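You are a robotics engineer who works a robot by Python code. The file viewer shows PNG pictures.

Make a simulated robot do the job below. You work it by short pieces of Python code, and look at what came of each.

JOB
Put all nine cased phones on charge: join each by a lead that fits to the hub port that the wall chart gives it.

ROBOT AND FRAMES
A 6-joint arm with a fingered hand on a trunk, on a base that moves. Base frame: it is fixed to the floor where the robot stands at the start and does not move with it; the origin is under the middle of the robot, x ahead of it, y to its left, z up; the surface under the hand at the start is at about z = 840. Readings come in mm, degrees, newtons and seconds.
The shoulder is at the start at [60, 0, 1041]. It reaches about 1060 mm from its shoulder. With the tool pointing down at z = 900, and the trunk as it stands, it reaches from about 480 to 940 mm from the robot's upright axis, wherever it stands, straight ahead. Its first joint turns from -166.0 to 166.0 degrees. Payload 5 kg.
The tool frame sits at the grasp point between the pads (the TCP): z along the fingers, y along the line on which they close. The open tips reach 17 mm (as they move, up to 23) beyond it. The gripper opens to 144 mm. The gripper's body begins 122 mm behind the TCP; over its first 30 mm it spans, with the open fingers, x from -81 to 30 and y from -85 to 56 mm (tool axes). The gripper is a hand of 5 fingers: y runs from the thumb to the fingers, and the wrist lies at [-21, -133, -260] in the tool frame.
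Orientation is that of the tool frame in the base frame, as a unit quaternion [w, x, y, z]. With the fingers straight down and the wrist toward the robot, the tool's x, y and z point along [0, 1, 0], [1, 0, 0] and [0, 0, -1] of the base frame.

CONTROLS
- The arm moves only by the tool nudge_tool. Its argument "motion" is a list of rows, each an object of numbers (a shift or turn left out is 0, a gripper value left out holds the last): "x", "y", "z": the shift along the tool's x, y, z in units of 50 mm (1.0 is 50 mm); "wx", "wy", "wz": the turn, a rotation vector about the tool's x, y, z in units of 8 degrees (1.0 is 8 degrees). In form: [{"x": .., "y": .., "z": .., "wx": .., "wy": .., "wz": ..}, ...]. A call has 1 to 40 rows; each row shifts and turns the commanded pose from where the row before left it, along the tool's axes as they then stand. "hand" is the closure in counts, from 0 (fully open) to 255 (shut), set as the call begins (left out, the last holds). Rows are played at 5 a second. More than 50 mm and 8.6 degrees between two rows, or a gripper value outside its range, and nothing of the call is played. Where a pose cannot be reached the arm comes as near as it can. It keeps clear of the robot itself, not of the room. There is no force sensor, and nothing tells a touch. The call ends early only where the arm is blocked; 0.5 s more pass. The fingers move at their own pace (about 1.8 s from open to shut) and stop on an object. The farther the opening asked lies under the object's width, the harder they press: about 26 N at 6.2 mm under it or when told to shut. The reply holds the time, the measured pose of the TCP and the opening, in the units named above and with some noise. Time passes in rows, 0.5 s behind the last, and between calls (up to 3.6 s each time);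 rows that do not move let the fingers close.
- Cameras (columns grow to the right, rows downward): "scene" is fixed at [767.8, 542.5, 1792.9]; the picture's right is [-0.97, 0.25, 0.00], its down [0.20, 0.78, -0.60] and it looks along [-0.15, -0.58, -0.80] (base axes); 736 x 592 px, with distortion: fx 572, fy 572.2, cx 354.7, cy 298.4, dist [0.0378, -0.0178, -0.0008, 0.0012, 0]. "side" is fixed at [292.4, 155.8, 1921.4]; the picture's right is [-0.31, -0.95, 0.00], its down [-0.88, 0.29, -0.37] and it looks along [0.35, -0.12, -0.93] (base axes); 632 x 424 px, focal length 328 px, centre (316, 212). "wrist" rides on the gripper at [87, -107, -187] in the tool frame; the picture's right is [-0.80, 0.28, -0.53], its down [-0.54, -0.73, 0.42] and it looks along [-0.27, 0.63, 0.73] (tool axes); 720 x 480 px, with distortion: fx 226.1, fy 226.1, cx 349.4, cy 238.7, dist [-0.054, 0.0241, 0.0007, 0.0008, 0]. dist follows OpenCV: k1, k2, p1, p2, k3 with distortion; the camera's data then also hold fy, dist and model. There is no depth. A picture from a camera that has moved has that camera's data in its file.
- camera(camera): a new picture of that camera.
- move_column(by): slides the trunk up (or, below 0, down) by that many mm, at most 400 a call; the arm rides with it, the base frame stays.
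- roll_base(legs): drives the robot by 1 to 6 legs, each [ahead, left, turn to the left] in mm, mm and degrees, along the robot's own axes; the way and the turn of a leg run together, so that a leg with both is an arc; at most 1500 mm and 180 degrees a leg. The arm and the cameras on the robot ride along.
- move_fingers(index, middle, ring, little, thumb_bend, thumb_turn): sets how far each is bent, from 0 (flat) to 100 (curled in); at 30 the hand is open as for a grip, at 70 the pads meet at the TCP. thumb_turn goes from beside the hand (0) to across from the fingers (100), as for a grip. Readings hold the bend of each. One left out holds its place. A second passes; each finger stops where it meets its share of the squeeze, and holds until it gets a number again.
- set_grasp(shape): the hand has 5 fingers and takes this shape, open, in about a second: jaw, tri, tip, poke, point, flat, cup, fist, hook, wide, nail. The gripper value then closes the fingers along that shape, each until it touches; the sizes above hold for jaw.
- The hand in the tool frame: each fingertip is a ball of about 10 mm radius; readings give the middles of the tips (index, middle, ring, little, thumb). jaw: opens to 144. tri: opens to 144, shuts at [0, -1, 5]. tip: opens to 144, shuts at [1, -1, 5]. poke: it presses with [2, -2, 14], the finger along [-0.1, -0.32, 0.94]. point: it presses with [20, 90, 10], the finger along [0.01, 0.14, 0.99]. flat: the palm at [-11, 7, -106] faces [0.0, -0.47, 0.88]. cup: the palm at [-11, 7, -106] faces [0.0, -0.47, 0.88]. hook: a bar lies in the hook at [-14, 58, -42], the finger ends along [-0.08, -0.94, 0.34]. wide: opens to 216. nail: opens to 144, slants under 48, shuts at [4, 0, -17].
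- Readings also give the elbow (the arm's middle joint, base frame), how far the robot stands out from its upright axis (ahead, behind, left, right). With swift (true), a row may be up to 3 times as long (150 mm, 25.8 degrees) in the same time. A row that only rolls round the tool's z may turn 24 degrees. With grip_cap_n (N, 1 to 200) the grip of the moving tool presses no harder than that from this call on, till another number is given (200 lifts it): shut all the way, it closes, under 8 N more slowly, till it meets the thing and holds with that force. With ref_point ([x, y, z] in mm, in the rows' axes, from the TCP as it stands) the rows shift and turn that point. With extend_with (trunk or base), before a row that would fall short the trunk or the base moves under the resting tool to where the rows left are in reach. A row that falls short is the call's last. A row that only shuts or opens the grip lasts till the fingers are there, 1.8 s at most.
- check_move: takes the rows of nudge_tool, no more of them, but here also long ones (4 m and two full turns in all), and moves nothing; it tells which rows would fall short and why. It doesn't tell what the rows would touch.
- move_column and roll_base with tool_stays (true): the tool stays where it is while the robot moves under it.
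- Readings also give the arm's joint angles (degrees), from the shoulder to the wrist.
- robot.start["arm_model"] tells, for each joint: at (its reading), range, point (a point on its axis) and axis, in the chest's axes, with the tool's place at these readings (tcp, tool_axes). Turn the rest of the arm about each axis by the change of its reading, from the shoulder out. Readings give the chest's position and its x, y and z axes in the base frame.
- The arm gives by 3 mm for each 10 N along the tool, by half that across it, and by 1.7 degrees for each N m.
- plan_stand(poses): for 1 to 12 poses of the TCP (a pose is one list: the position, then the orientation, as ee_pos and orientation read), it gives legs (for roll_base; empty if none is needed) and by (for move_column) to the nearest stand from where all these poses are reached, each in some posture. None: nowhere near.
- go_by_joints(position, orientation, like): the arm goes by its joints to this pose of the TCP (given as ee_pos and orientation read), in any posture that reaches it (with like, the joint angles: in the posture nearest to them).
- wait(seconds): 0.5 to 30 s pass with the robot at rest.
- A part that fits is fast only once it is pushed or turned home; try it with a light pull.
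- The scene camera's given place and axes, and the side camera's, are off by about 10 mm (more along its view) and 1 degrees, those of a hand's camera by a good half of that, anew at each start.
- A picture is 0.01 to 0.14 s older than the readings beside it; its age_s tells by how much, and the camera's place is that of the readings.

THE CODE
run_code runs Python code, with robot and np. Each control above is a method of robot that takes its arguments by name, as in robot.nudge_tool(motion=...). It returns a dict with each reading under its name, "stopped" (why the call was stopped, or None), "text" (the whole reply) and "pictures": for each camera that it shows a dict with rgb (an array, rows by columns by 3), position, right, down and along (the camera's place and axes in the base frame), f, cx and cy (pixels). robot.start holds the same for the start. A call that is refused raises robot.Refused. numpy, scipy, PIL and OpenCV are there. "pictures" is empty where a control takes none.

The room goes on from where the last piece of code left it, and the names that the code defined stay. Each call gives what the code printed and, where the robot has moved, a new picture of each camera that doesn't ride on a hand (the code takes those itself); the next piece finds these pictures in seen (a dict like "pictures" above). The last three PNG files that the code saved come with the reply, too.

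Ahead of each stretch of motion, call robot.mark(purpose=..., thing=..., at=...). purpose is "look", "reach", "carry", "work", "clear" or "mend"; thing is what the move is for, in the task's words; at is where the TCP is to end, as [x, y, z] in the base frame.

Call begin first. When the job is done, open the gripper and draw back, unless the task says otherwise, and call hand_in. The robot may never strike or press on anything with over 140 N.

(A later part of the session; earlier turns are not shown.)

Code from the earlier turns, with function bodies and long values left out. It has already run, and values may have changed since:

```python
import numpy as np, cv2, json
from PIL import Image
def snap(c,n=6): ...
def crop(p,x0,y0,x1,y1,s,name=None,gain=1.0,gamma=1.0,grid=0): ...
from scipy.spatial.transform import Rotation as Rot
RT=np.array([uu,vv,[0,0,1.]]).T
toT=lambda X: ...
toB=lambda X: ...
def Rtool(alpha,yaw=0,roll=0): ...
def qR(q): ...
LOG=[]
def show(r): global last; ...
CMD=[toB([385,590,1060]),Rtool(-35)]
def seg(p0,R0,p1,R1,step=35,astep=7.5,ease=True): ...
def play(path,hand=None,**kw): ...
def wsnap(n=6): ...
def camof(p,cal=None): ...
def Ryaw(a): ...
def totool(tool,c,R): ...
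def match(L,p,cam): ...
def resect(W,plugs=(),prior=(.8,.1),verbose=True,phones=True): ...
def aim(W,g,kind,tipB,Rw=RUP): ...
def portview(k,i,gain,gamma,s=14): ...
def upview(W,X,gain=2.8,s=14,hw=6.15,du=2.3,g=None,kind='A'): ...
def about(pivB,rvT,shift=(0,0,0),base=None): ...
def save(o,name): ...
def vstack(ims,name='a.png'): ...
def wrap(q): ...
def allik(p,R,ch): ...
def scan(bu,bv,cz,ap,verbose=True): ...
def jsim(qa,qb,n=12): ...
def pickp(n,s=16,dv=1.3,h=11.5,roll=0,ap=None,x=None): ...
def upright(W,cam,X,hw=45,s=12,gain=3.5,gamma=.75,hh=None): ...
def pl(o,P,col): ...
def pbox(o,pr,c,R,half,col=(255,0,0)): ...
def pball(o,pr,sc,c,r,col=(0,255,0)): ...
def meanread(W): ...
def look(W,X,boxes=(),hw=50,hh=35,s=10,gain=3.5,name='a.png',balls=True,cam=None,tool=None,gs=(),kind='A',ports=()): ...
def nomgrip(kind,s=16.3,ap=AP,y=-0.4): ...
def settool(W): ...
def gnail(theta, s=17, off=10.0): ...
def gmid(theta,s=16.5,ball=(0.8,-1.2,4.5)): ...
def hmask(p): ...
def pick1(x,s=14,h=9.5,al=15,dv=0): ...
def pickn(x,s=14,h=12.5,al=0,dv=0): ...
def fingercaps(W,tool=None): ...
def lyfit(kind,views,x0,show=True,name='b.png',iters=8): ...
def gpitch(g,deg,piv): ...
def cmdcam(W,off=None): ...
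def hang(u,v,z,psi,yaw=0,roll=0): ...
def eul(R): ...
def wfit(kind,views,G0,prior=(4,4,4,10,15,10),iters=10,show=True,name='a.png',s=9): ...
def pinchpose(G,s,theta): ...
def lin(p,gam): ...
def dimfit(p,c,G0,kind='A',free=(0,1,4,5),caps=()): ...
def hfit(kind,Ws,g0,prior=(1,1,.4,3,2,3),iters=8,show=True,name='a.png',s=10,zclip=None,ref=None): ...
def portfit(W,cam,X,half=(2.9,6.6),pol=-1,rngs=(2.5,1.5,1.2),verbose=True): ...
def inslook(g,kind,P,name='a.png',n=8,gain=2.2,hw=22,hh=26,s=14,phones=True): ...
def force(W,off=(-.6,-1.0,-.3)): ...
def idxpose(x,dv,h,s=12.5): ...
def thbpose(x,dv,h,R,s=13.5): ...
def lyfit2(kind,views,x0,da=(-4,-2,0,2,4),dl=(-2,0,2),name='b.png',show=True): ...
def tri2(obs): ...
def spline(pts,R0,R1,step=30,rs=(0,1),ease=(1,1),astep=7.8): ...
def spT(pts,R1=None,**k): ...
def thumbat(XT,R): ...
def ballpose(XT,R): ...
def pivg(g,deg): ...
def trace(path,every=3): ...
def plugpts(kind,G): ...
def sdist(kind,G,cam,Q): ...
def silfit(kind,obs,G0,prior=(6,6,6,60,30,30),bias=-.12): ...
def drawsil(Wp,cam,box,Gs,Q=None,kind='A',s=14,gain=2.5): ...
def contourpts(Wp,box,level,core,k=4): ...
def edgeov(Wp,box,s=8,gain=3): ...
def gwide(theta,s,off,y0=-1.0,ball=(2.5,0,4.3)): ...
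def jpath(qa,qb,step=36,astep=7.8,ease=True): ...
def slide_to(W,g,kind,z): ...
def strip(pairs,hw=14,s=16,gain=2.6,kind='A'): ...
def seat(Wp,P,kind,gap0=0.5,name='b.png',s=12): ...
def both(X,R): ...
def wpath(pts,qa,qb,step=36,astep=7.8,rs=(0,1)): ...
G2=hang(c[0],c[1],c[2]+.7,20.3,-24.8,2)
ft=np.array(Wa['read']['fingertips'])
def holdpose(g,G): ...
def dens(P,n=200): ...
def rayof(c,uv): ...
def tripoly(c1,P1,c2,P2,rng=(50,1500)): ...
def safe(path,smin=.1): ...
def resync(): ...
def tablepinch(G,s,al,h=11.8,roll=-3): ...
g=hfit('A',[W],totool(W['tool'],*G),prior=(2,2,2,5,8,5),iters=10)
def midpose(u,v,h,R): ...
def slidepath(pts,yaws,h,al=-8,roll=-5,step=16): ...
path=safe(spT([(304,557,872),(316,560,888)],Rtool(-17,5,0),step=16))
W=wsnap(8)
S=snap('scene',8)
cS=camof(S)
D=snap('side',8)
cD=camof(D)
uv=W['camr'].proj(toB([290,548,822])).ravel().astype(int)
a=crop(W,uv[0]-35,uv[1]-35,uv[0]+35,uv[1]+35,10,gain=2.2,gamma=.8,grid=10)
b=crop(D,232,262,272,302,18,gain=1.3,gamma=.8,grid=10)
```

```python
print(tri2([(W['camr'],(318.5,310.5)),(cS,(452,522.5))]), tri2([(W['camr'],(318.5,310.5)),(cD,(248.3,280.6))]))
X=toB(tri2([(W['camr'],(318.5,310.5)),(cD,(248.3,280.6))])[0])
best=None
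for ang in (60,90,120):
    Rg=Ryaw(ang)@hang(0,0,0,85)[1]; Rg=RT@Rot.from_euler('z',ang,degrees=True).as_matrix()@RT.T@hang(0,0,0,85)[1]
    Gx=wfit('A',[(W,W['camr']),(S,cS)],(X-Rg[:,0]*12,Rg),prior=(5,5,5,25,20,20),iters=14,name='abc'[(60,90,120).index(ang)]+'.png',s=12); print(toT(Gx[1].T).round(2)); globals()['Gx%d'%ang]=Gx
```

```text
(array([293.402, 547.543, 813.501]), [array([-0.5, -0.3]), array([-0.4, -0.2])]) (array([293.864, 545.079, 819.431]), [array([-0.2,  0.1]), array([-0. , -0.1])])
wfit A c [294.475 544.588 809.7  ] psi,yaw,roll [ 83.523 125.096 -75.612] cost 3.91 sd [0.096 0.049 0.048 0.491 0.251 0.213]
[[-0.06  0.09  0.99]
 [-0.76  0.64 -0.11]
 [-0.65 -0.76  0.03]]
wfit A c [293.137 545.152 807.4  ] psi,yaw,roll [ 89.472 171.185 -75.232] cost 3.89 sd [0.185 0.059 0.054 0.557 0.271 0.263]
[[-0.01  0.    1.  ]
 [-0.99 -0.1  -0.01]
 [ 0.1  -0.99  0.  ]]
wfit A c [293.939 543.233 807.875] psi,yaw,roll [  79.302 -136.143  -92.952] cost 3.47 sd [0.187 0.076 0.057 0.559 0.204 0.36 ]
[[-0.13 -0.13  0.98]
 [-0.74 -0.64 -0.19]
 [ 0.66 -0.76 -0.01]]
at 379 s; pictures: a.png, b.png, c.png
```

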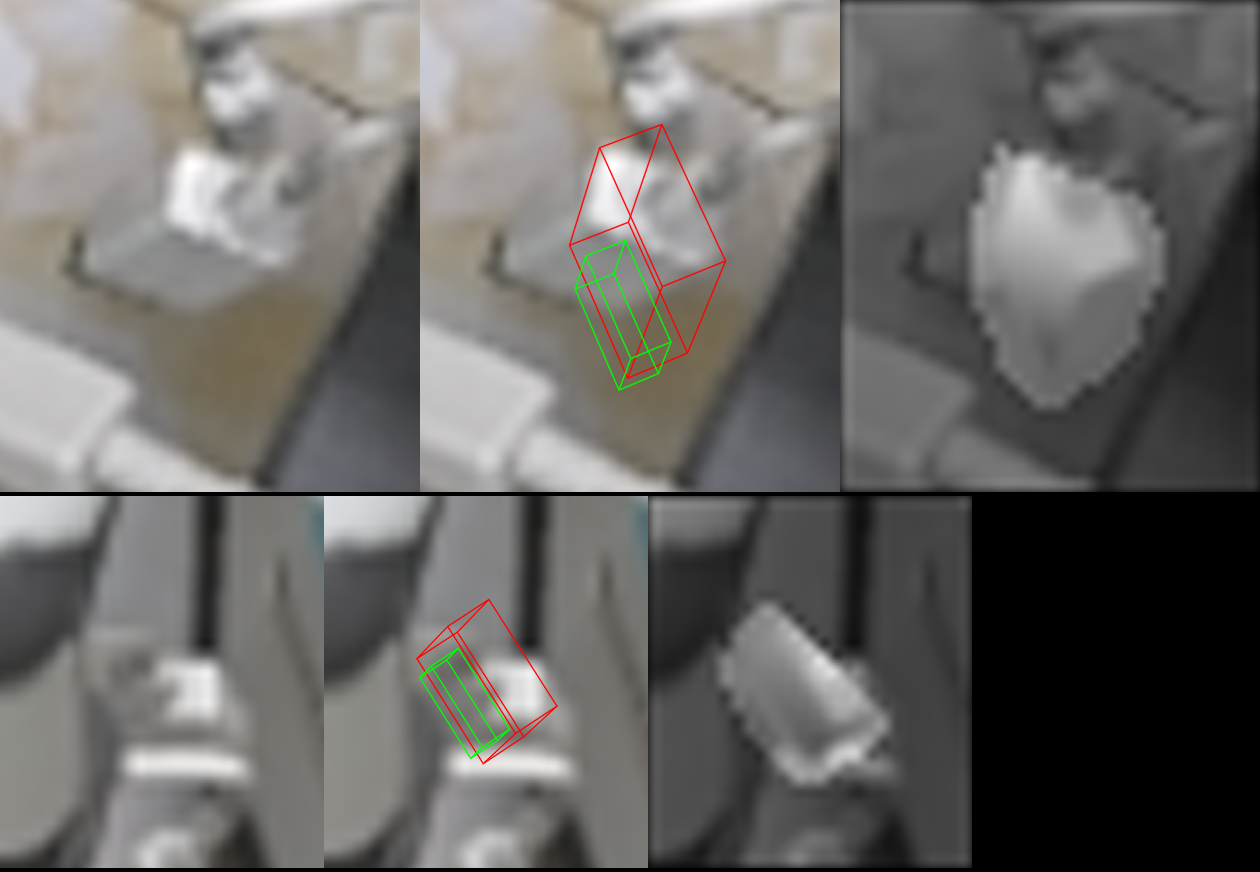

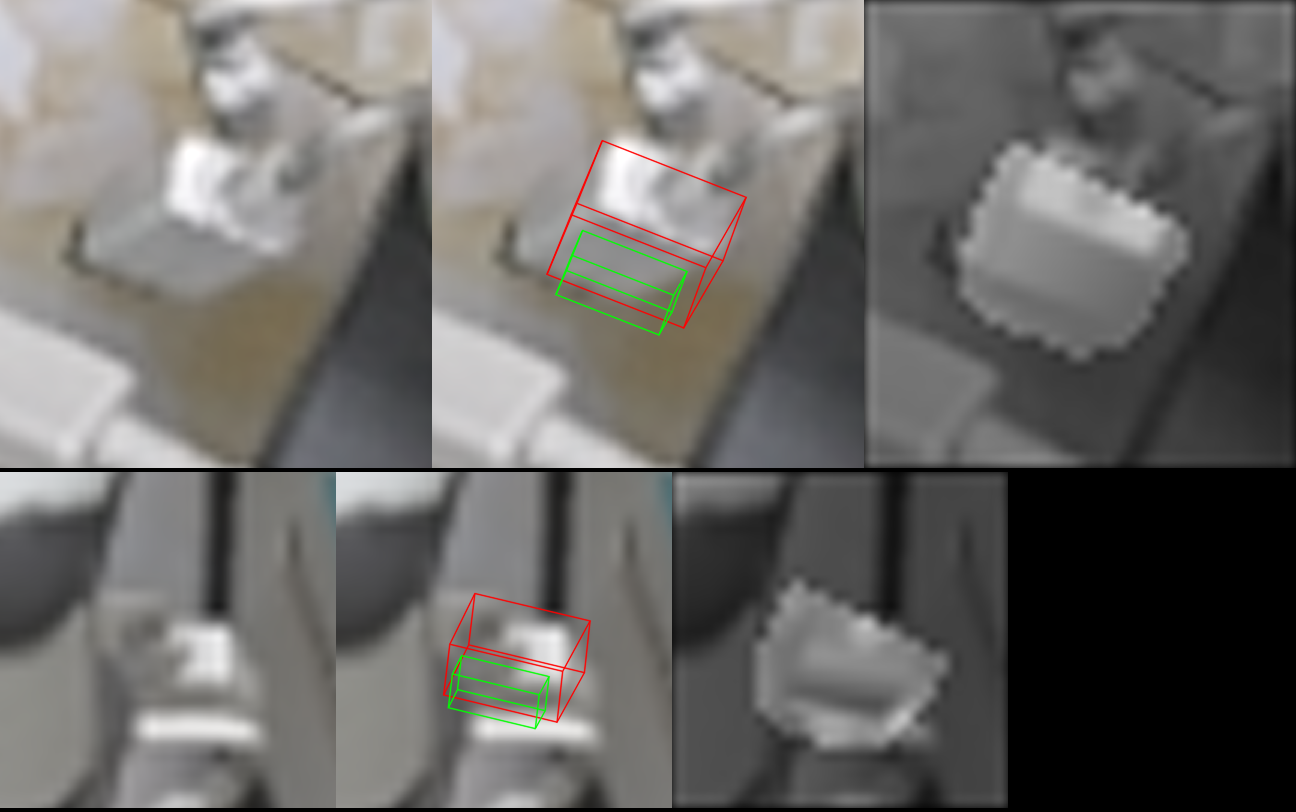

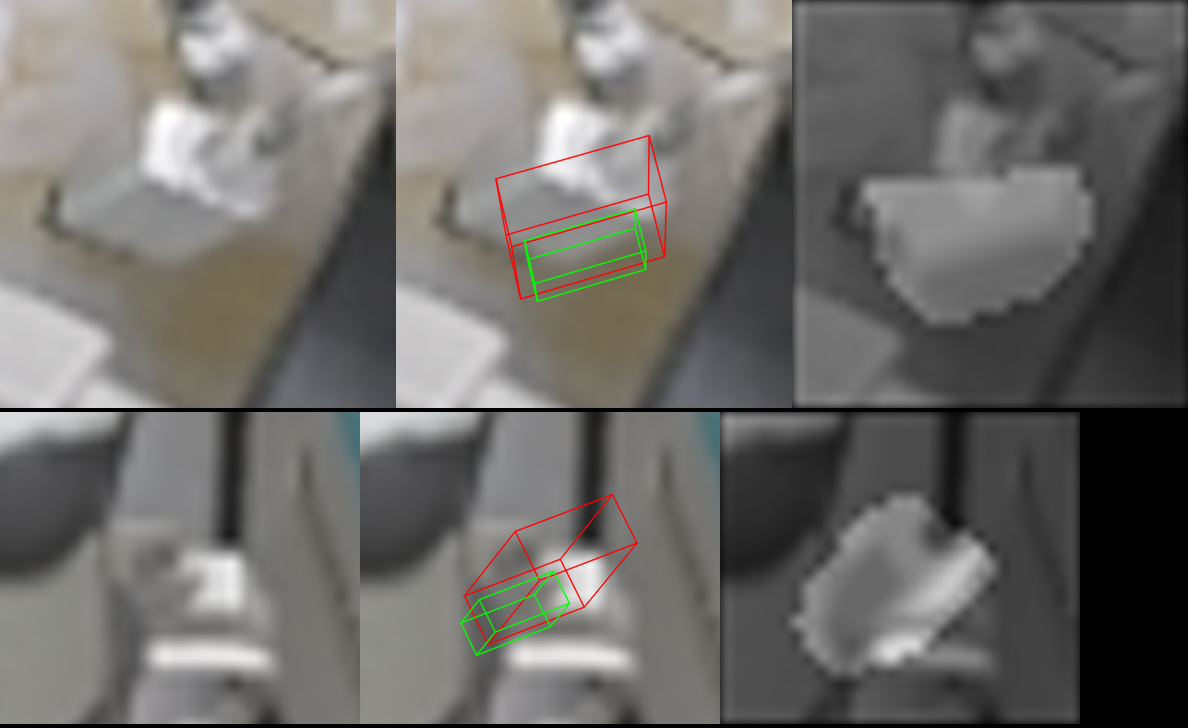

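```python
Rg=hang(0,0,0,70,0,90)[1]; X=toB([293.5,546.5,816])
G=wfit('A',[(W,W['camr']),(S,cS)],(X-Rg[:,0]*12,Rg),prior=(5,5,5,25,20,20),iters=14,s=12); print(toT(G[1].T).round(2))
G=wfit('A',[(W,W['camr']),(S,cS),(D,cD)],G,prior=(5,5,5,25,20,20),iters=10,s=12); print(toT(G[1].T).round(2))
print(tri2([(W['camr'],(315,295.5)),(cS,(457.5,528.5))]),tri2([(W['camr'],(315,295.5)),(cD,(244.3,282))]))
print(tri2([(W['camr'],(338,290)),(cD,(241.3,274))]),tri2([(W['camr'],(331,303.5)),(cD,(247,276.5))]))
for l in LOG:
    if 278<l['t']<305: print(l['t'],toT(l['ee_pos']).round(),l['gripper_width'],l['joint angles'],(RT.T@qR(l['orientation'])).T.round(2).tolist())
```

```text
wfit A c [290.579 547.678 803.348] psi,yaw,roll [73.89  21.348 81.16 ] cost 3.40 sd [0.047 0.042 0.021 0.167 0.113 0.185]
[[ 0.26  0.1   0.96]
 [-0.94 -0.2   0.27]
 [ 0.22 -0.97  0.04]]
wfit A c [290.835 547.67  803.502] psi,yaw,roll [72.172 21.453 82.5  ] cost 3.73 sd [0.043 0.038 0.02  0.193 0.104 0.17 ]
[[ 0.28  0.11  0.95]
 [-0.93 -0.22  0.3 ]
 [ 0.25 -0.97  0.04]]
(array([282.402, 557.769, 825.337]), [array([0.4, 0.3]), array([0.4, 0.2])]) (array([282.802, 549.581, 845.741]), [array([ 0.3, -0.1]), array([0.1, 0.1])])
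(array([303.887, 565.659, 852.455]), [array([0.6, 0. ]), array([0. , 0.2])]) (array([301.701, 544.901, 855.978]), [array([-0.8,  0. ]), array([-0. , -0.3])])
279.2 [293. 599. 819.] 20.3 [-12.6, 16.0, 0.0, 137.9, -51.4, -19.1, 0.8] [[-0.9, -0.2, -0.4], [-0.17, 0.98, -0.1], [0.41, -0.03, -0.91]]
280.7 [294. 600. 820.] 7.0 [-12.5, 16.1, 0.0, 137.8, -51.5, -19.4, 0.8] [[-0.89, -0.2, -0.4], [-0.17, 0.98, -0.1], [0.41, -0.02, -0.91]]
282.2 [288. 605. 884.] 5.0 [-9.9, 8.9, 0.0, 131.1, -114.4, -26.5, 72.1] [[-0.95, -0.19, -0.24], [-0.17, 0.98, -0.11], [0.25, -0.06, -0.97]]
288.6 [ 471.  565. 1194.] 3.7 [-10.0, 1.9, 0.0, 94.4, -43.1, 58.8, -3.3] [[-0.54, 0.77, -0.35], [0.82, 0.57, 0.0], [0.2, -0.28, -0.94]]
295.4 [636. 518. 910.] 3.3 [-8.8, 53.9, 0.0, 66.3, -86.1, 80.3, 27.9] [[-0.06, 0.67, -0.74], [1.0, 0.07, -0.02], [0.04, -0.74, -0.68]]
296.3 [636. 518. 900.] 3.3 [-9.3, 57.4, 0.0, 62.6, -87.5, 83.5, 23.0] [[-0.1, 0.62, -0.78], [0.99, 0.08, -0.06], [0.03, -0.78, -0.62]]
297.9 [636. 518. 896.] 3.7 [-9.1, 57.4, 0.0, 62.6, -86.3, 82.4, 22.3] [[-0.11, 0.63, -0.77], [0.99, 0.1, -0.07], [0.03, -0.77, -0.63]]
298.9 [635. 519. 898.] 3.8 [-9.2, 57.2, 0.0, 62.8, -86.4, 82.6, 22.3] [[-0.11, 0.62, -0.77], [0.99, 0.09, -0.07], [0.03, -0.78, -0.63]]
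300.2 [635. 521. 896.] 4.4 [-9.4, 57.5, 0.0, 62.5, -86.4, 82.7, 22.3] [[-0.12, 0.62, -0.77], [0.99, 0.1, -0.07], [0.03, -0.78, -0.63]]
301.6 [637. 521. 887.] 4.3 [-9.4, 58.5, 0.0, 62.0, -86.7, 82.4, 23.1] [[-0.11, 0.62, -0.77], [0.99, 0.1, -0.07], [0.03, -0.78, -0.63]]
302.7 [635. 519. 890.] 3.9 [-9.2, 58.0, 0.0, 62.4, -86.4, 82.3, 22.8] [[-0.12, 0.62, -0.77], [0.99, 0.1, -0.07], [0.03, -0.78, -0.63]]
303.6 [636. 519. 889.] 15.0 [-9.2, 58.1, 0.0, 62.3, -86.4, 82.3, 22.8] [[-0.12, 0.62, -0.77], [0.99, 0.1, -0.07], [0.03, -0.78, -0.63]]
at 379 s; pictures: a.png
```

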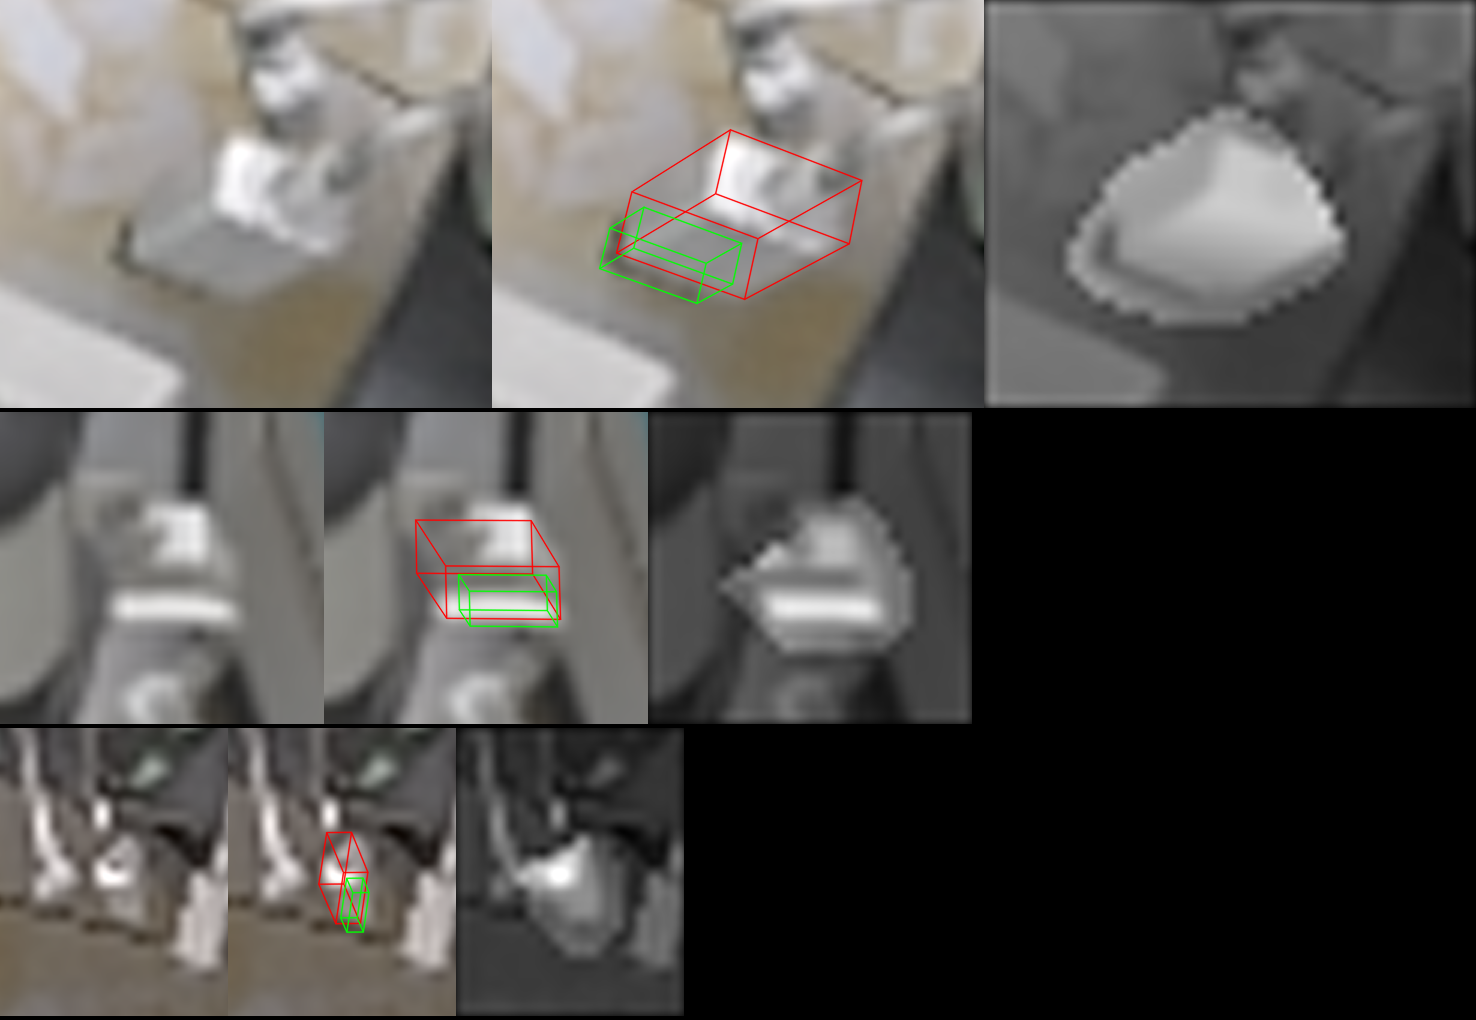

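```python
IDX=np.array([1.4,22.,6.6])
def idxpose(X,R): return toB(X)-R@IDX-toB([-1.5,0,.8])
R1=Rtool(12,10,-18)
pts=[CMD[0],idxpose((289,552,864),R1),idxpose((286,549,845),R1)]
path=spline(pts,CMD[1],R1,step=20)+[(idxpose(X,R1),R1) for X in [(286,552,838),(287,562,837),(288,574,837),(289,584,837)]]
safe(path); trace(path,2)
for al in (12,18,24): print(al,both(np.array([290,548,814.]),Rtool(al,13,-2)))
```

```text
rows 11 jstep 8 smin 0.17 [ -12.   10.  115. -144.  -63.   92.] [   7.   23.  133. -113.  -24.   99.] cam z 1039
   0 [313. 556. 887.] [   7.   22.  115. -113.  -63.   98.] e 0.0 s 0.39 step 3
   2 [301. 542. 883.] [   3.   15.  123. -121.  -51.   94.] e 0.0 s 0.35 step 7
   4 [292. 531. 870.] [  -4.    9.  130. -134.  -35.   93.] e 0.0 s 0.25 step 8
   6 [291. 530. 857.] [  -8.    9.  133. -142.  -26.   95.] e 0.0 s 0.18 step 3
   8 [292. 543. 849.] [ -10.   11.  132. -142.  -24.   95.] e 0.0 s 0.18 step 2
   10 [294. 565. 849.] [ -12.   13.  129. -144.  -25.   99.] e 0.0 s 0.18 step 2
12 [  1  17 137 -87 -34  36] s0.20 | [   1   17  137   76   34 -162] s0.20
18 [ -1  15 141 -72 -32  18] s0.18 | [  -1   15  141   92   32 -178] s0.18
24 [ -2  14 145 -54 -32  -1] s0.18 | [  -2   14  145  110   32 -198] s0.18
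at 379 s; pictures: none, as the robot has not moved
```

```python
robot.mark(purpose='mend',thing="lead 1's other strand, pushed aside from its hub plug",at=path[-1][0].tolist())
play(path)
W=wsnap(8); settool(W); S=snap('scene',8); cS=camof(S); D=snap('side',8); cD=camof(D); print(toT(W['tool'][0]-CMD[0]))
uv=W['camr'].proj(toB([290,555,822])).ravel().astype(int)
a=crop(W,uv[0]-45,uv[1]-45,uv[0]+45,uv[1]+45,8,gain=2.2,gamma=.8,grid=10); b=crop(S,400,480,490,570,8,gain=1.3,gamma=.8,grid=10); save(np.hstack([a,b]),'c.png')
b=crop(D,212,232,282,302,11,gain=1.3,gamma=.8,grid=10); save(b,'b.png')
```

```text
t 382.8 T [292.91  564.885 848.   ] alpha 15.4 y [-0.165  0.936 -0.311] w 23.5 stop None q [-11.8, 13.7, 0.0, 128.7, -143.7, -24.3, 98.4] chest [48.8, 202.8, 1104.4]
   n 11 cmd [293.768 565.447 849.415] meas-cmd [-0.859 -0.562 -1.415] rot [-0.162  0.092 -0.049] tips [1.4, 22.0, 6.6] [0.0, -24.1, 4.5]
[-0.427 -1.149 -0.102]
at 383 s; pictures: scene, side, c.png, b.png
```

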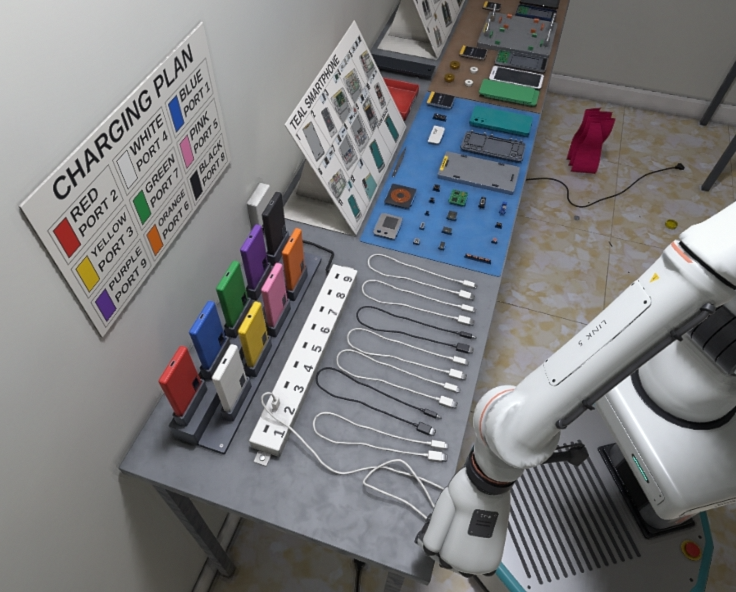

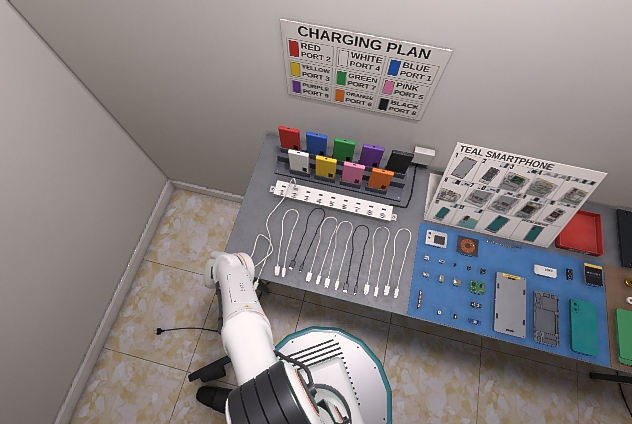

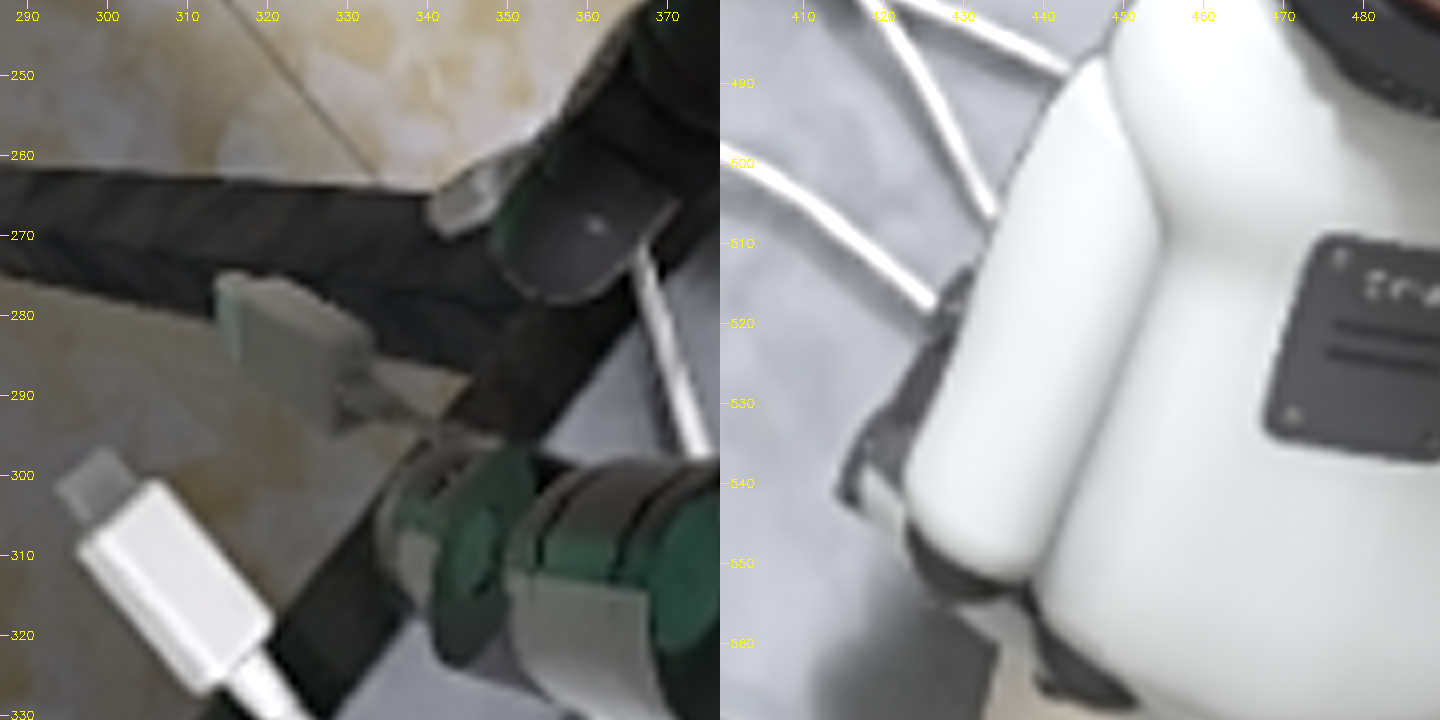

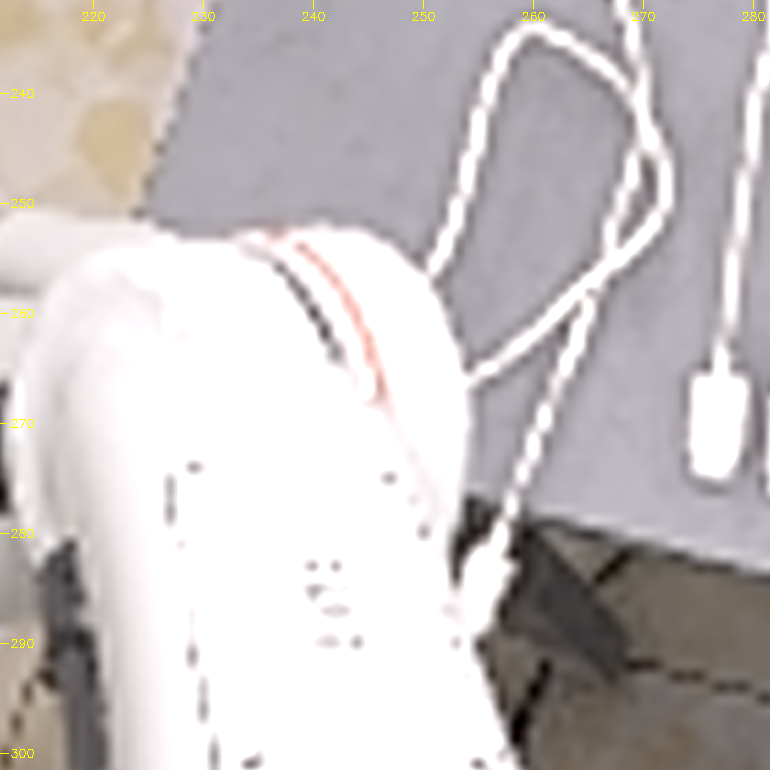

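```python
W=wsnap(14); settool(W); cW=W['camr']; print(toT(cW.pos))
def onz(c,uv,z): d=rayof(c,uv); return toT(c.pos+d*(z-c.pos[2])/d[2])
def onu(c,uv,u): d=toT(rayof(c,uv)); p=toT(c.pos); return p+d*(u-p[0])/d[0]
print('A strand scene',onz(cS,(433.5,506.5),846),onz(cS,(420,483),846),'C strand',onz(cS,(426.5,517.5),845),onz(cS,(410,504),845))
for z in (830,820,810,800): print(z,onz(cW,(330.5,289),z),onz(cW,(315,280),z-25))
crop(W,300,250,370,320,16,'c.png',gain=3.5,gamma=.9,grid=10)
for k,(ps,yw,rl) in enumerate([(70,0,0),(70,0,45),(70,0,-45)]):
    Rg=hang(0,0,0,ps,yw,rl)[1]; X=toB(onz(cW,(330.5,289),818))
    Gx=wfit('A',[(W,cW)],(X-Rg[:,0]*12,Rg),prior=(5,5,5,25,20,20),iters=14,show=True,name='t%d.png'%k,s=12); print(toT(Gx[1].T).round(2)); globals()['Gx%d'%k]=Gx
vstack([np.array(Image.open('t%d.png'%k)) for k in range(3)],'a.png'); crop(W,300,250,370,320,16,'c.png',gain=3.5,gamma=.9,grid=10);
```

```text
[ 177.044  486.967 1038.669]
A strand scene [329.01  543.433 846.   ] [359.458 513.382 846.   ] C strand [335.515 563.66  845.   ] [366.238 551.724 845.   ]
830 [285.55  548.608 830.   ] [276.145 549.558 805.   ]
820 [290.75  551.562 820.   ] [280.386 552.236 795.   ]
810 [295.95  554.516 810.   ] [284.627 554.915 785.   ]
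800 [301.15 557.47 800.  ] [288.869 557.593 775.   ]
wfit A c [287.375 553.14  804.156] psi,yaw,roll [ 76.973 -25.612  33.381] cost 1.71 sd [0.137 0.06  0.119 0.831 0.367 0.253]
[[ 0.2  -0.1   0.97]
 [-0.12  0.98  0.12]
 [-0.97 -0.14  0.19]]
wfit A c [287.666 553.031 809.163] psi,yaw,roll [ 75.21  -18.851  81.938] cost 1.50 sd [0.146 0.07  0.129 0.725 0.261 0.206]
[[ 0.24 -0.08  0.97]
 [-0.86  0.44  0.25]
 [-0.45 -0.89  0.04]]
wfit A c [289.064 551.988 804.338] psi,yaw,roll [ 78.158 -13.409 -27.859] cost 1.23 sd [0.424 0.484 0.191 0.827 0.385 0.91 ]
[[ 0.2  -0.05  0.98]
 [ 0.65  0.75 -0.1 ]
 [-0.73  0.66  0.18]]
at 383 s; pictures: t2.png, a.png, c.png
```

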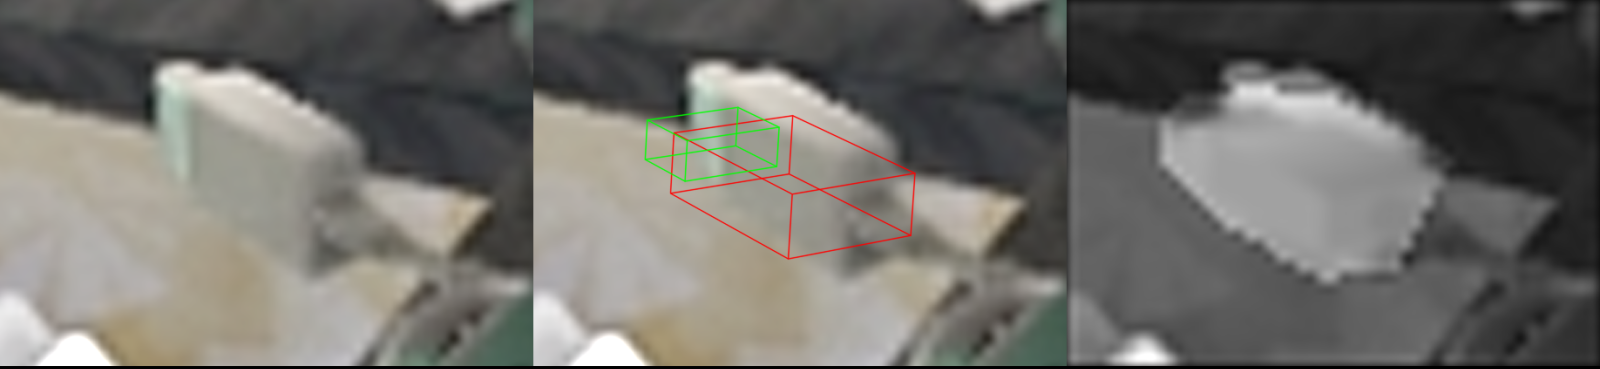

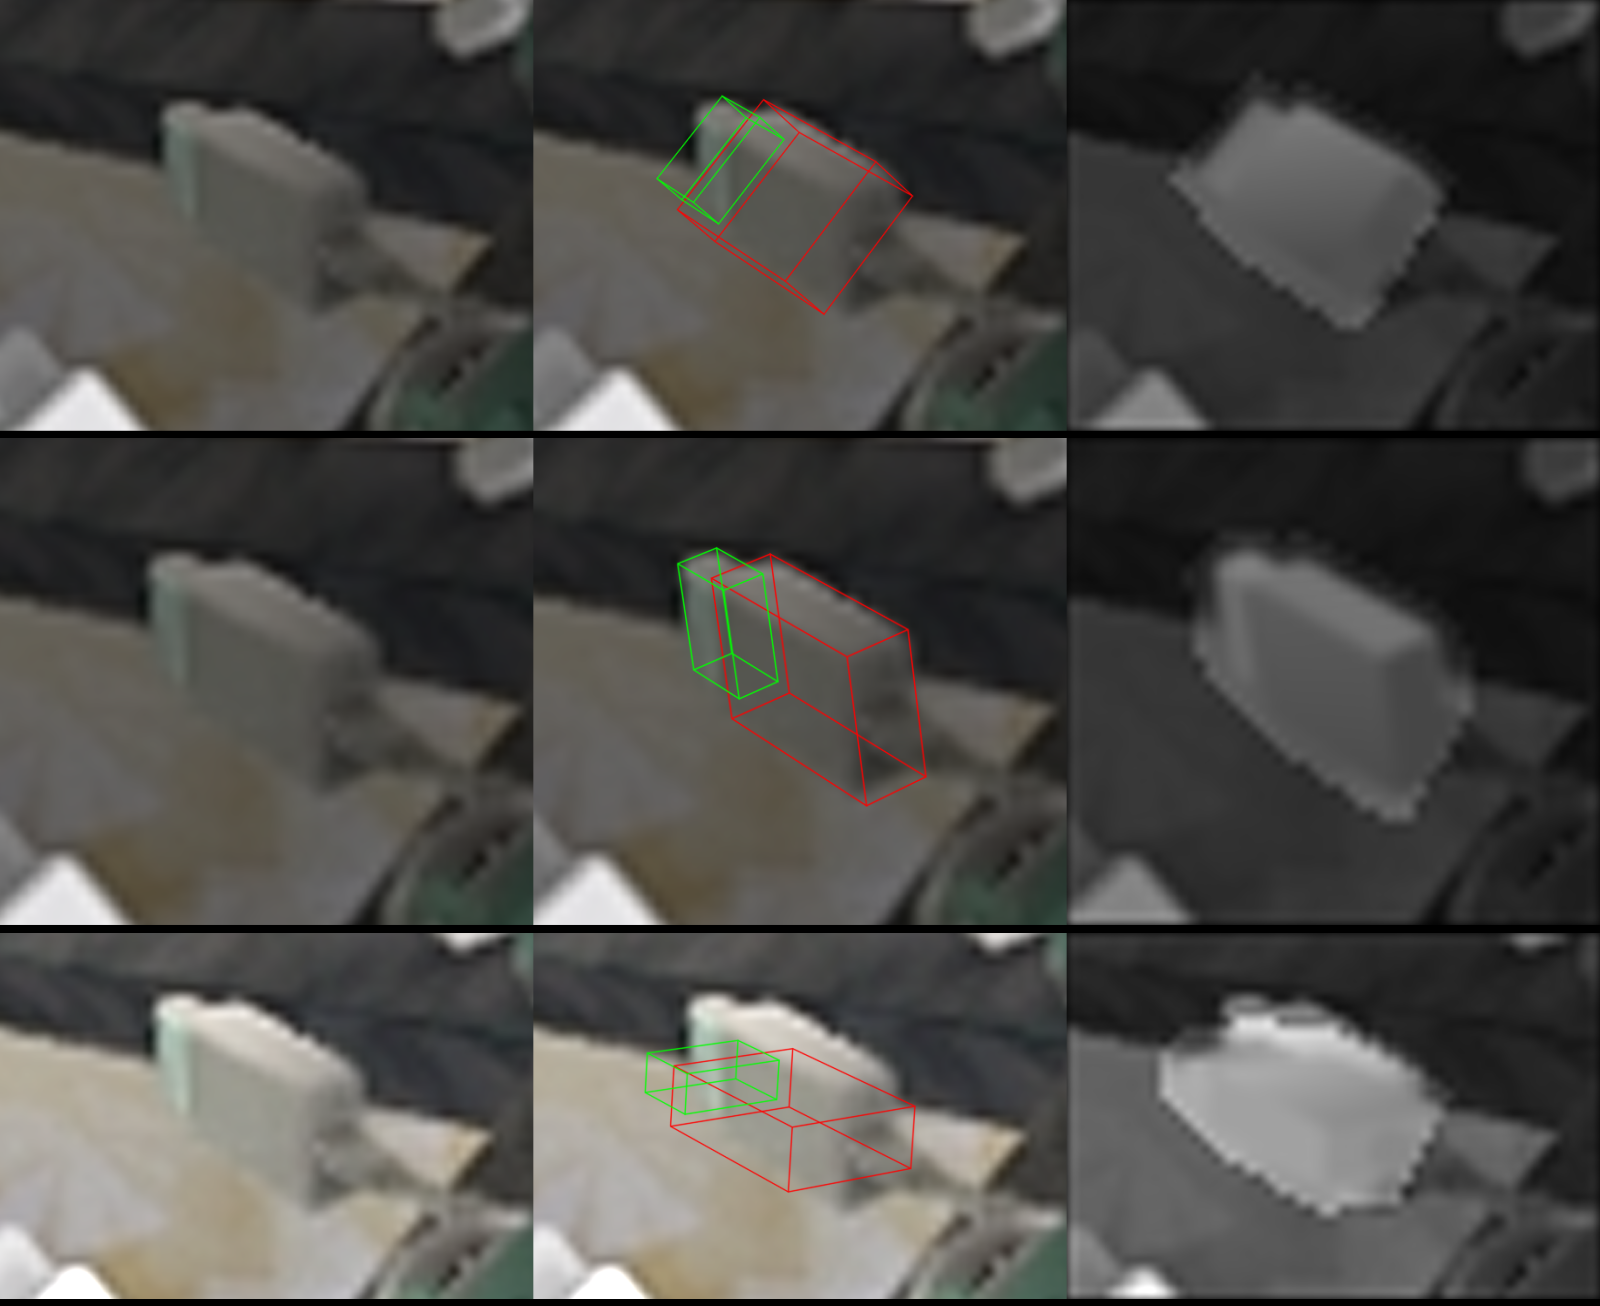

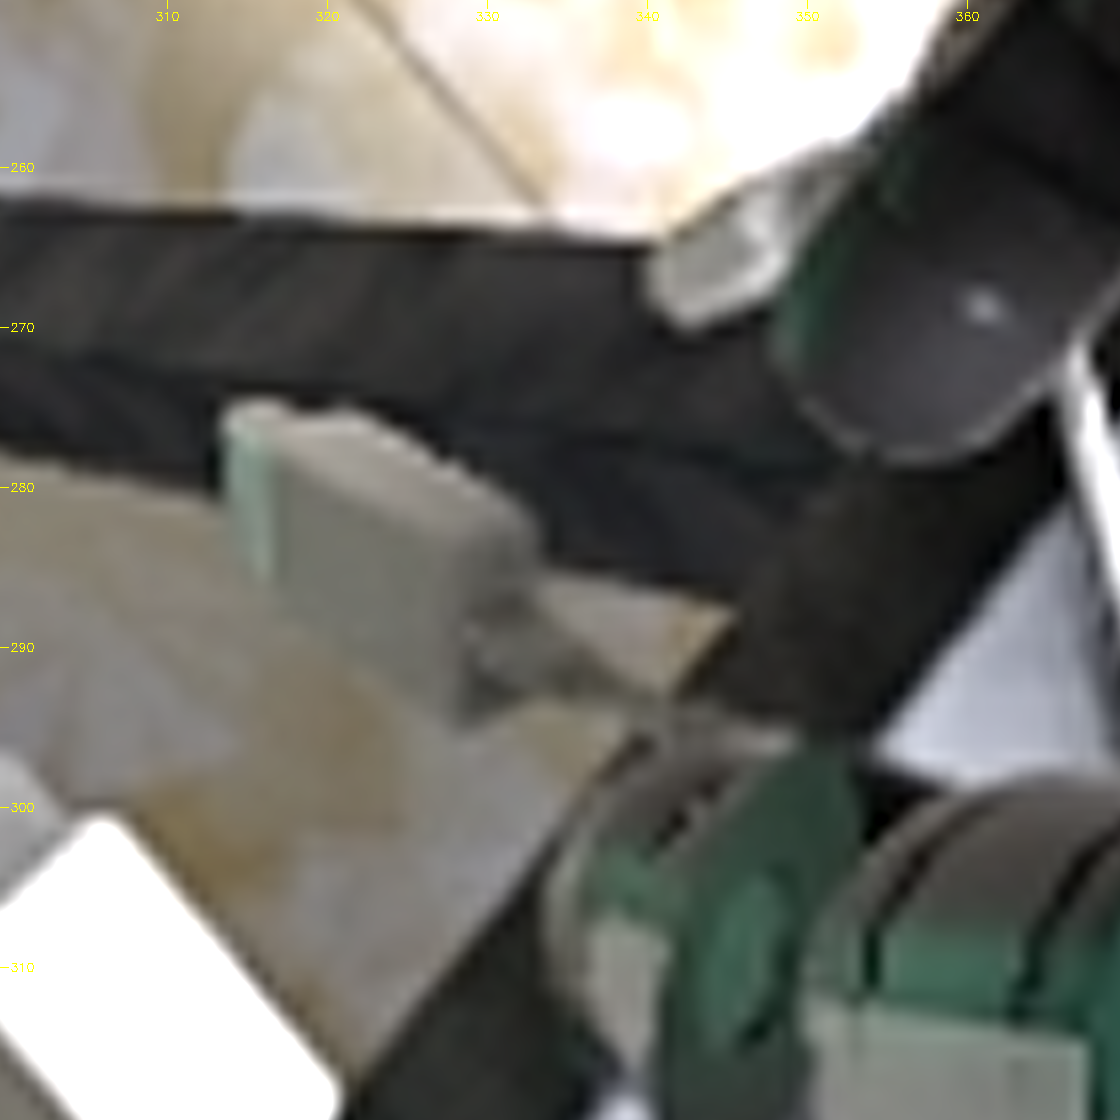

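```python
G=Gx1; b=toT(G[0]+G[1][:,0]*6)+[.8,.5,-1.5]
R2=Rtool(17,-9,-4); p2=toB(b)-R2@np.array([1.5,-1,5.])-toB([-.6,-1.1,0]); print(b,toT(p2))
Rm=Rtool(14,-2,-11)
path=seg(CMD[0],CMD[1],toB([288,559,838]),Rm,14,astep=6,ease=False); path+=seg(*path[-1],p2,R2,10,astep=6,ease=False)
safe(path); trace(path,1)
robot.mark(purpose='reach',thing="lead 1's hub plug, hanging over the table edge",at=p2.tolist())
play(path)
W=wsnap(10); settool(W); cW=W['camr']; print(toT(W['tool'][0]-CMD[0]))
G2=wfit('A',[(W,cW)],G,prior=(4,4,4,15,10,10),iters=12,s=12); print(toT(G2[1].T).round(2))
g=totool(W['tool'],*G2); ft=np.array(last['fingertips']); print('balls',(g[1].T@(ft[0]-g[0])).round(1),(g[1].T@(ft[4]-g[0])).round(1))
crop(W,305,245,385,325,14,'c.png',gain=3,gamma=.9,grid=10);
```

```text
[289.915 553.037 813.464] [290.701 555.486 818.602]
   rows 5 jstep 43 smin 0.07 [ -11.   12.  131. -138.  -20.    0.] [-10.  13. 142. -34. -11.  94.] cam z 979
Traceback (most recent call last):
  File "code262", line 5, in <module>
    safe(path); trace(path,1)
    ~~~~^^^^^^
  File "code235", line 11, in safe
    assert sm>smin,'singular'
           ^^^^^^^
AssertionError: singular
at 383 s; pictures: none, as the robot has not moved
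```

```python
for a_ in [(17,-9,-4),(12,-5,-4),(12,-5,0),(12,0,-4),(14,-3,2),(10,-5,-2)]: print(a_,both(toT(p2),Rtool(*a_)))
R2=Rtool(13,-4,-2); p2=toB(b)-R2@np.array([1.5,-1,5.])-toB([-.6,-1.1,0])
Rm=Rtool(11,4,-8)
path=seg(CMD[0],CMD[1],toB([288,559,839]),Rm,14,astep=3.5,ease=False); path+=seg(*path[-1],p2,R2,10,astep=3,ease=False)
trace(path,1)
```

```text
(17, -9, -4) [-10  12 143 -35 -16   1] s0.10 | [ -10   12  143  137   16 -187] s0.10
(12, -5, -4) [ -6  14 140 -69 -19  33] s0.11 | [  -6   14  140  101   19 -157] s0.11
(12, -5, 0) [ -4  14 142 -59 -25  24] s0.15 | [  -4   14  142  108   25 -169] s0.15
(12, 0, -4) [ -5  14 139 -77 -23  36] s0.13 | [  -5   14  139   91   23 -155] s0.13
(14, -3, 2) [ -3  14 143 -53 -29  17] s0.17 | [  -3   14  143  112   29 -178] s0.17
(10, -5, -2) [ -4  14 140 -71 -23  35] s0.14 | [  -4   14  140   98   23 -157] s0.14
   0 [292. 564. 847.] [ -11.   13.  131. -136.  -23.   91.] e 0.0 s 0.16 step 8
   1 [291. 562. 844.] [  -9.   12.  132. -127.  -22.   82.] e 0.0 s 0.15 step 9
   2 [289. 561. 842.] [  -8.   12.  134. -116.  -22.   73.] e 0.0 s 0.14 step 10
   3 [288. 559. 839.] [  -6.   12.  136. -106.  -22.   63.] e 0.0 s 0.14 step 11
   4 [289. 558. 834.] [ -6.  12. 137. -96. -21.  54.] e 0.0 s 0.13 step 10
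   5 [289. 557. 829.] [ -6.  12. 139. -85. -21.  44.] e 0.0 s 0.12 step 11
   6 [290. 556. 824.] [ -5.  13. 140. -73. -21.  34.] e 0.0 s 0.12 step 12
   7 [291. 555. 819.] [ -5.  13. 141. -62. -22.  25.] e 0.0 s 0.13 step 11
at 383 s; pictures: none, as the robot has not moved
```

```python
safe(path)
robot.mark(purpose='reach',thing="lead 1's hub plug, hanging over the table edge",at=p2.tolist())
play(path)
W=wsnap(10); settool(W); cW=W['camr']; print(toT(W['tool'][0]-CMD[0]))
G2=wfit('A',[(W,cW)],G,prior=(4,4,4,15,10,10),iters=12,s=12); print(toT(G2[1].T).round(2))
g=totool(W['tool'],*G2); ft=np.array(last['fingertips']); print('balls',(g[1].T@(ft[0]-g[0])).round(1),(g[1].T@(ft[4]-g[0])).round(1))
crop(W,305,245,385,325,14,'c.png',gain=3,gamma=.9,grid=10);
```

```text
rows 8 jstep 12 smin 0.12 [ -10.   13.  130. -135.  -23.   24.] [ -5.  14. 141. -61. -21.  90.] cam z 985
t 385.1 T [291.825 554.776 819.   ] alpha 12.9 y [ 0.067  0.997 -0.037] w 23.4 stop None q [-4.9, 14.1, 0.0, 141.0, -61.2, -22.7, 23.8] chest [48.7, 202.6, 1104.4]
   n 8 cmd [290.934 555.291 818.636] meas-cmd [ 0.892 -0.515  0.364] rot [-0.097 -0.036  0.145] tips [1.4, 22.0, 6.6] [0.0, -23.9, 4.4]
[-0.8   -2.084  0.763]
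wfit A c [287.205 551.479 807.935] psi,yaw,roll [48.989 14.818 79.195] cost 2.29 sd [0.175 0.127 0.178 0.646 0.52  0.588]
[[ 0.63  0.17  0.75]
 [-0.76 -0.01  0.64]
 [ 0.11 -0.99  0.12]]
balls [  9.8  -1.1 -22.1] [ 3.8  3.6 23.3]
at 387 s; pictures: scene, side, a.png, c.png
```

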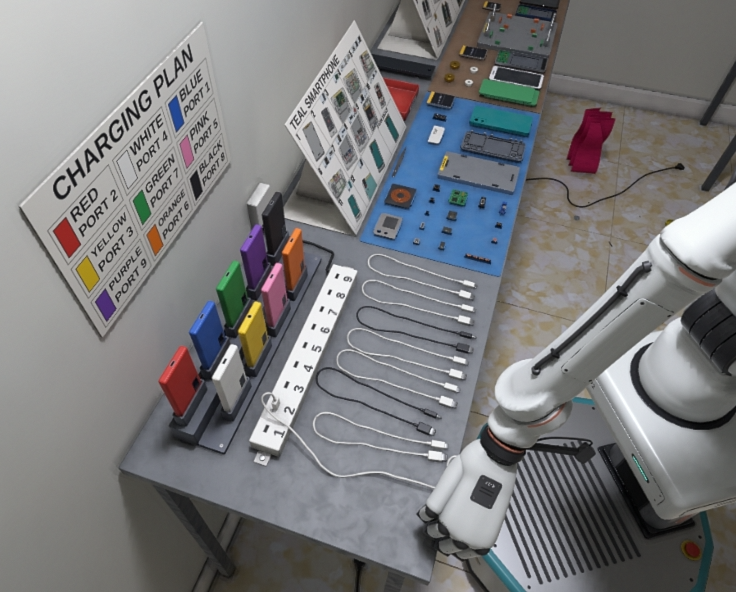

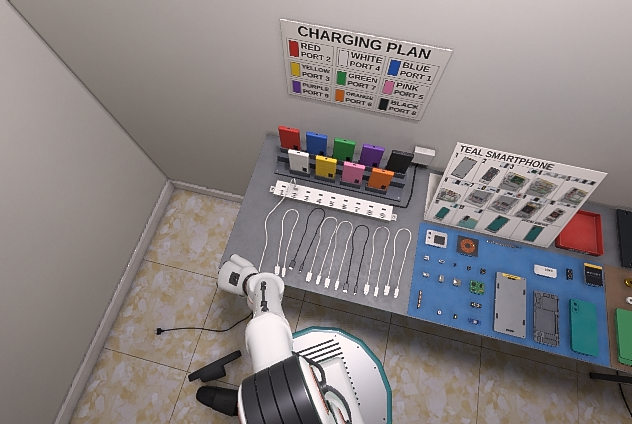

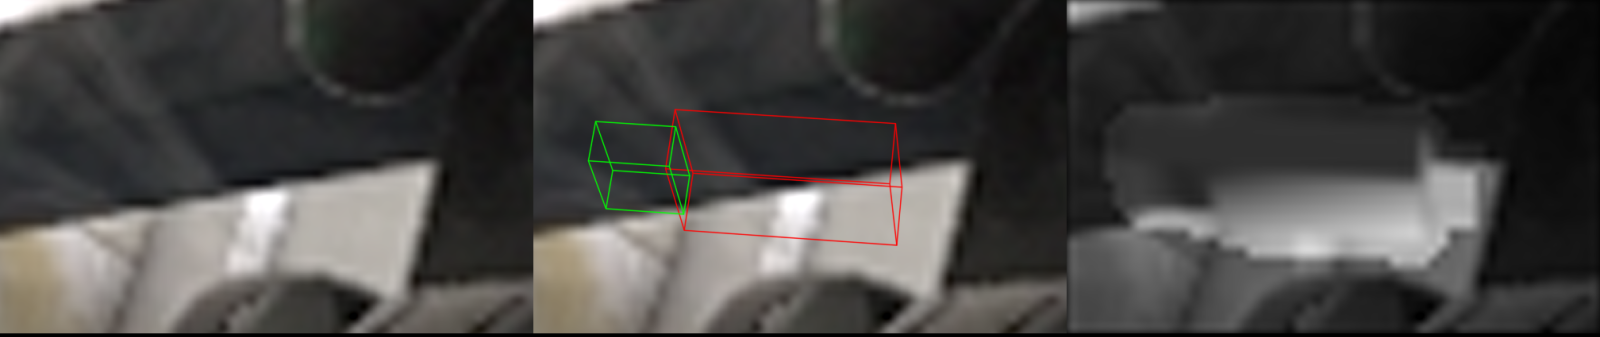

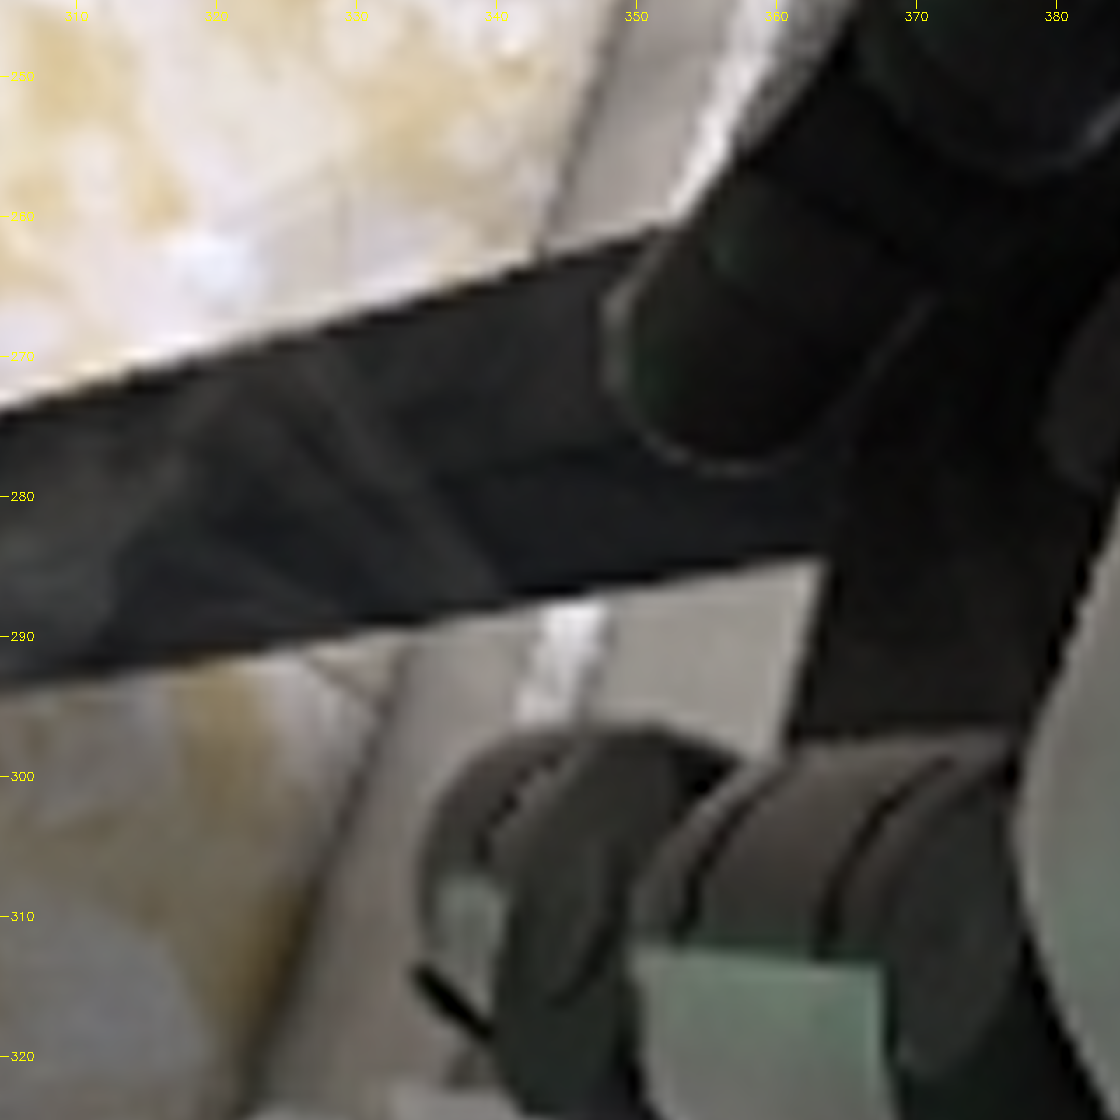

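```python
W=wsnap(6); settool(W); S=snap('scene',6); D=snap('side',6)
crop(W,0,0,720,480,2,'a.png',gain=1.8,gamma=.8,grid=40); crop(S,360,380,600,592,5,'b.png',gain=1.3,gamma=.8,grid=20); crop(D,170,240,350,424,6,'c.png',gain=1.3,gamma=.8,grid=20);
```

```text
at 388 s; pictures: a.png, b.png, c.png
```

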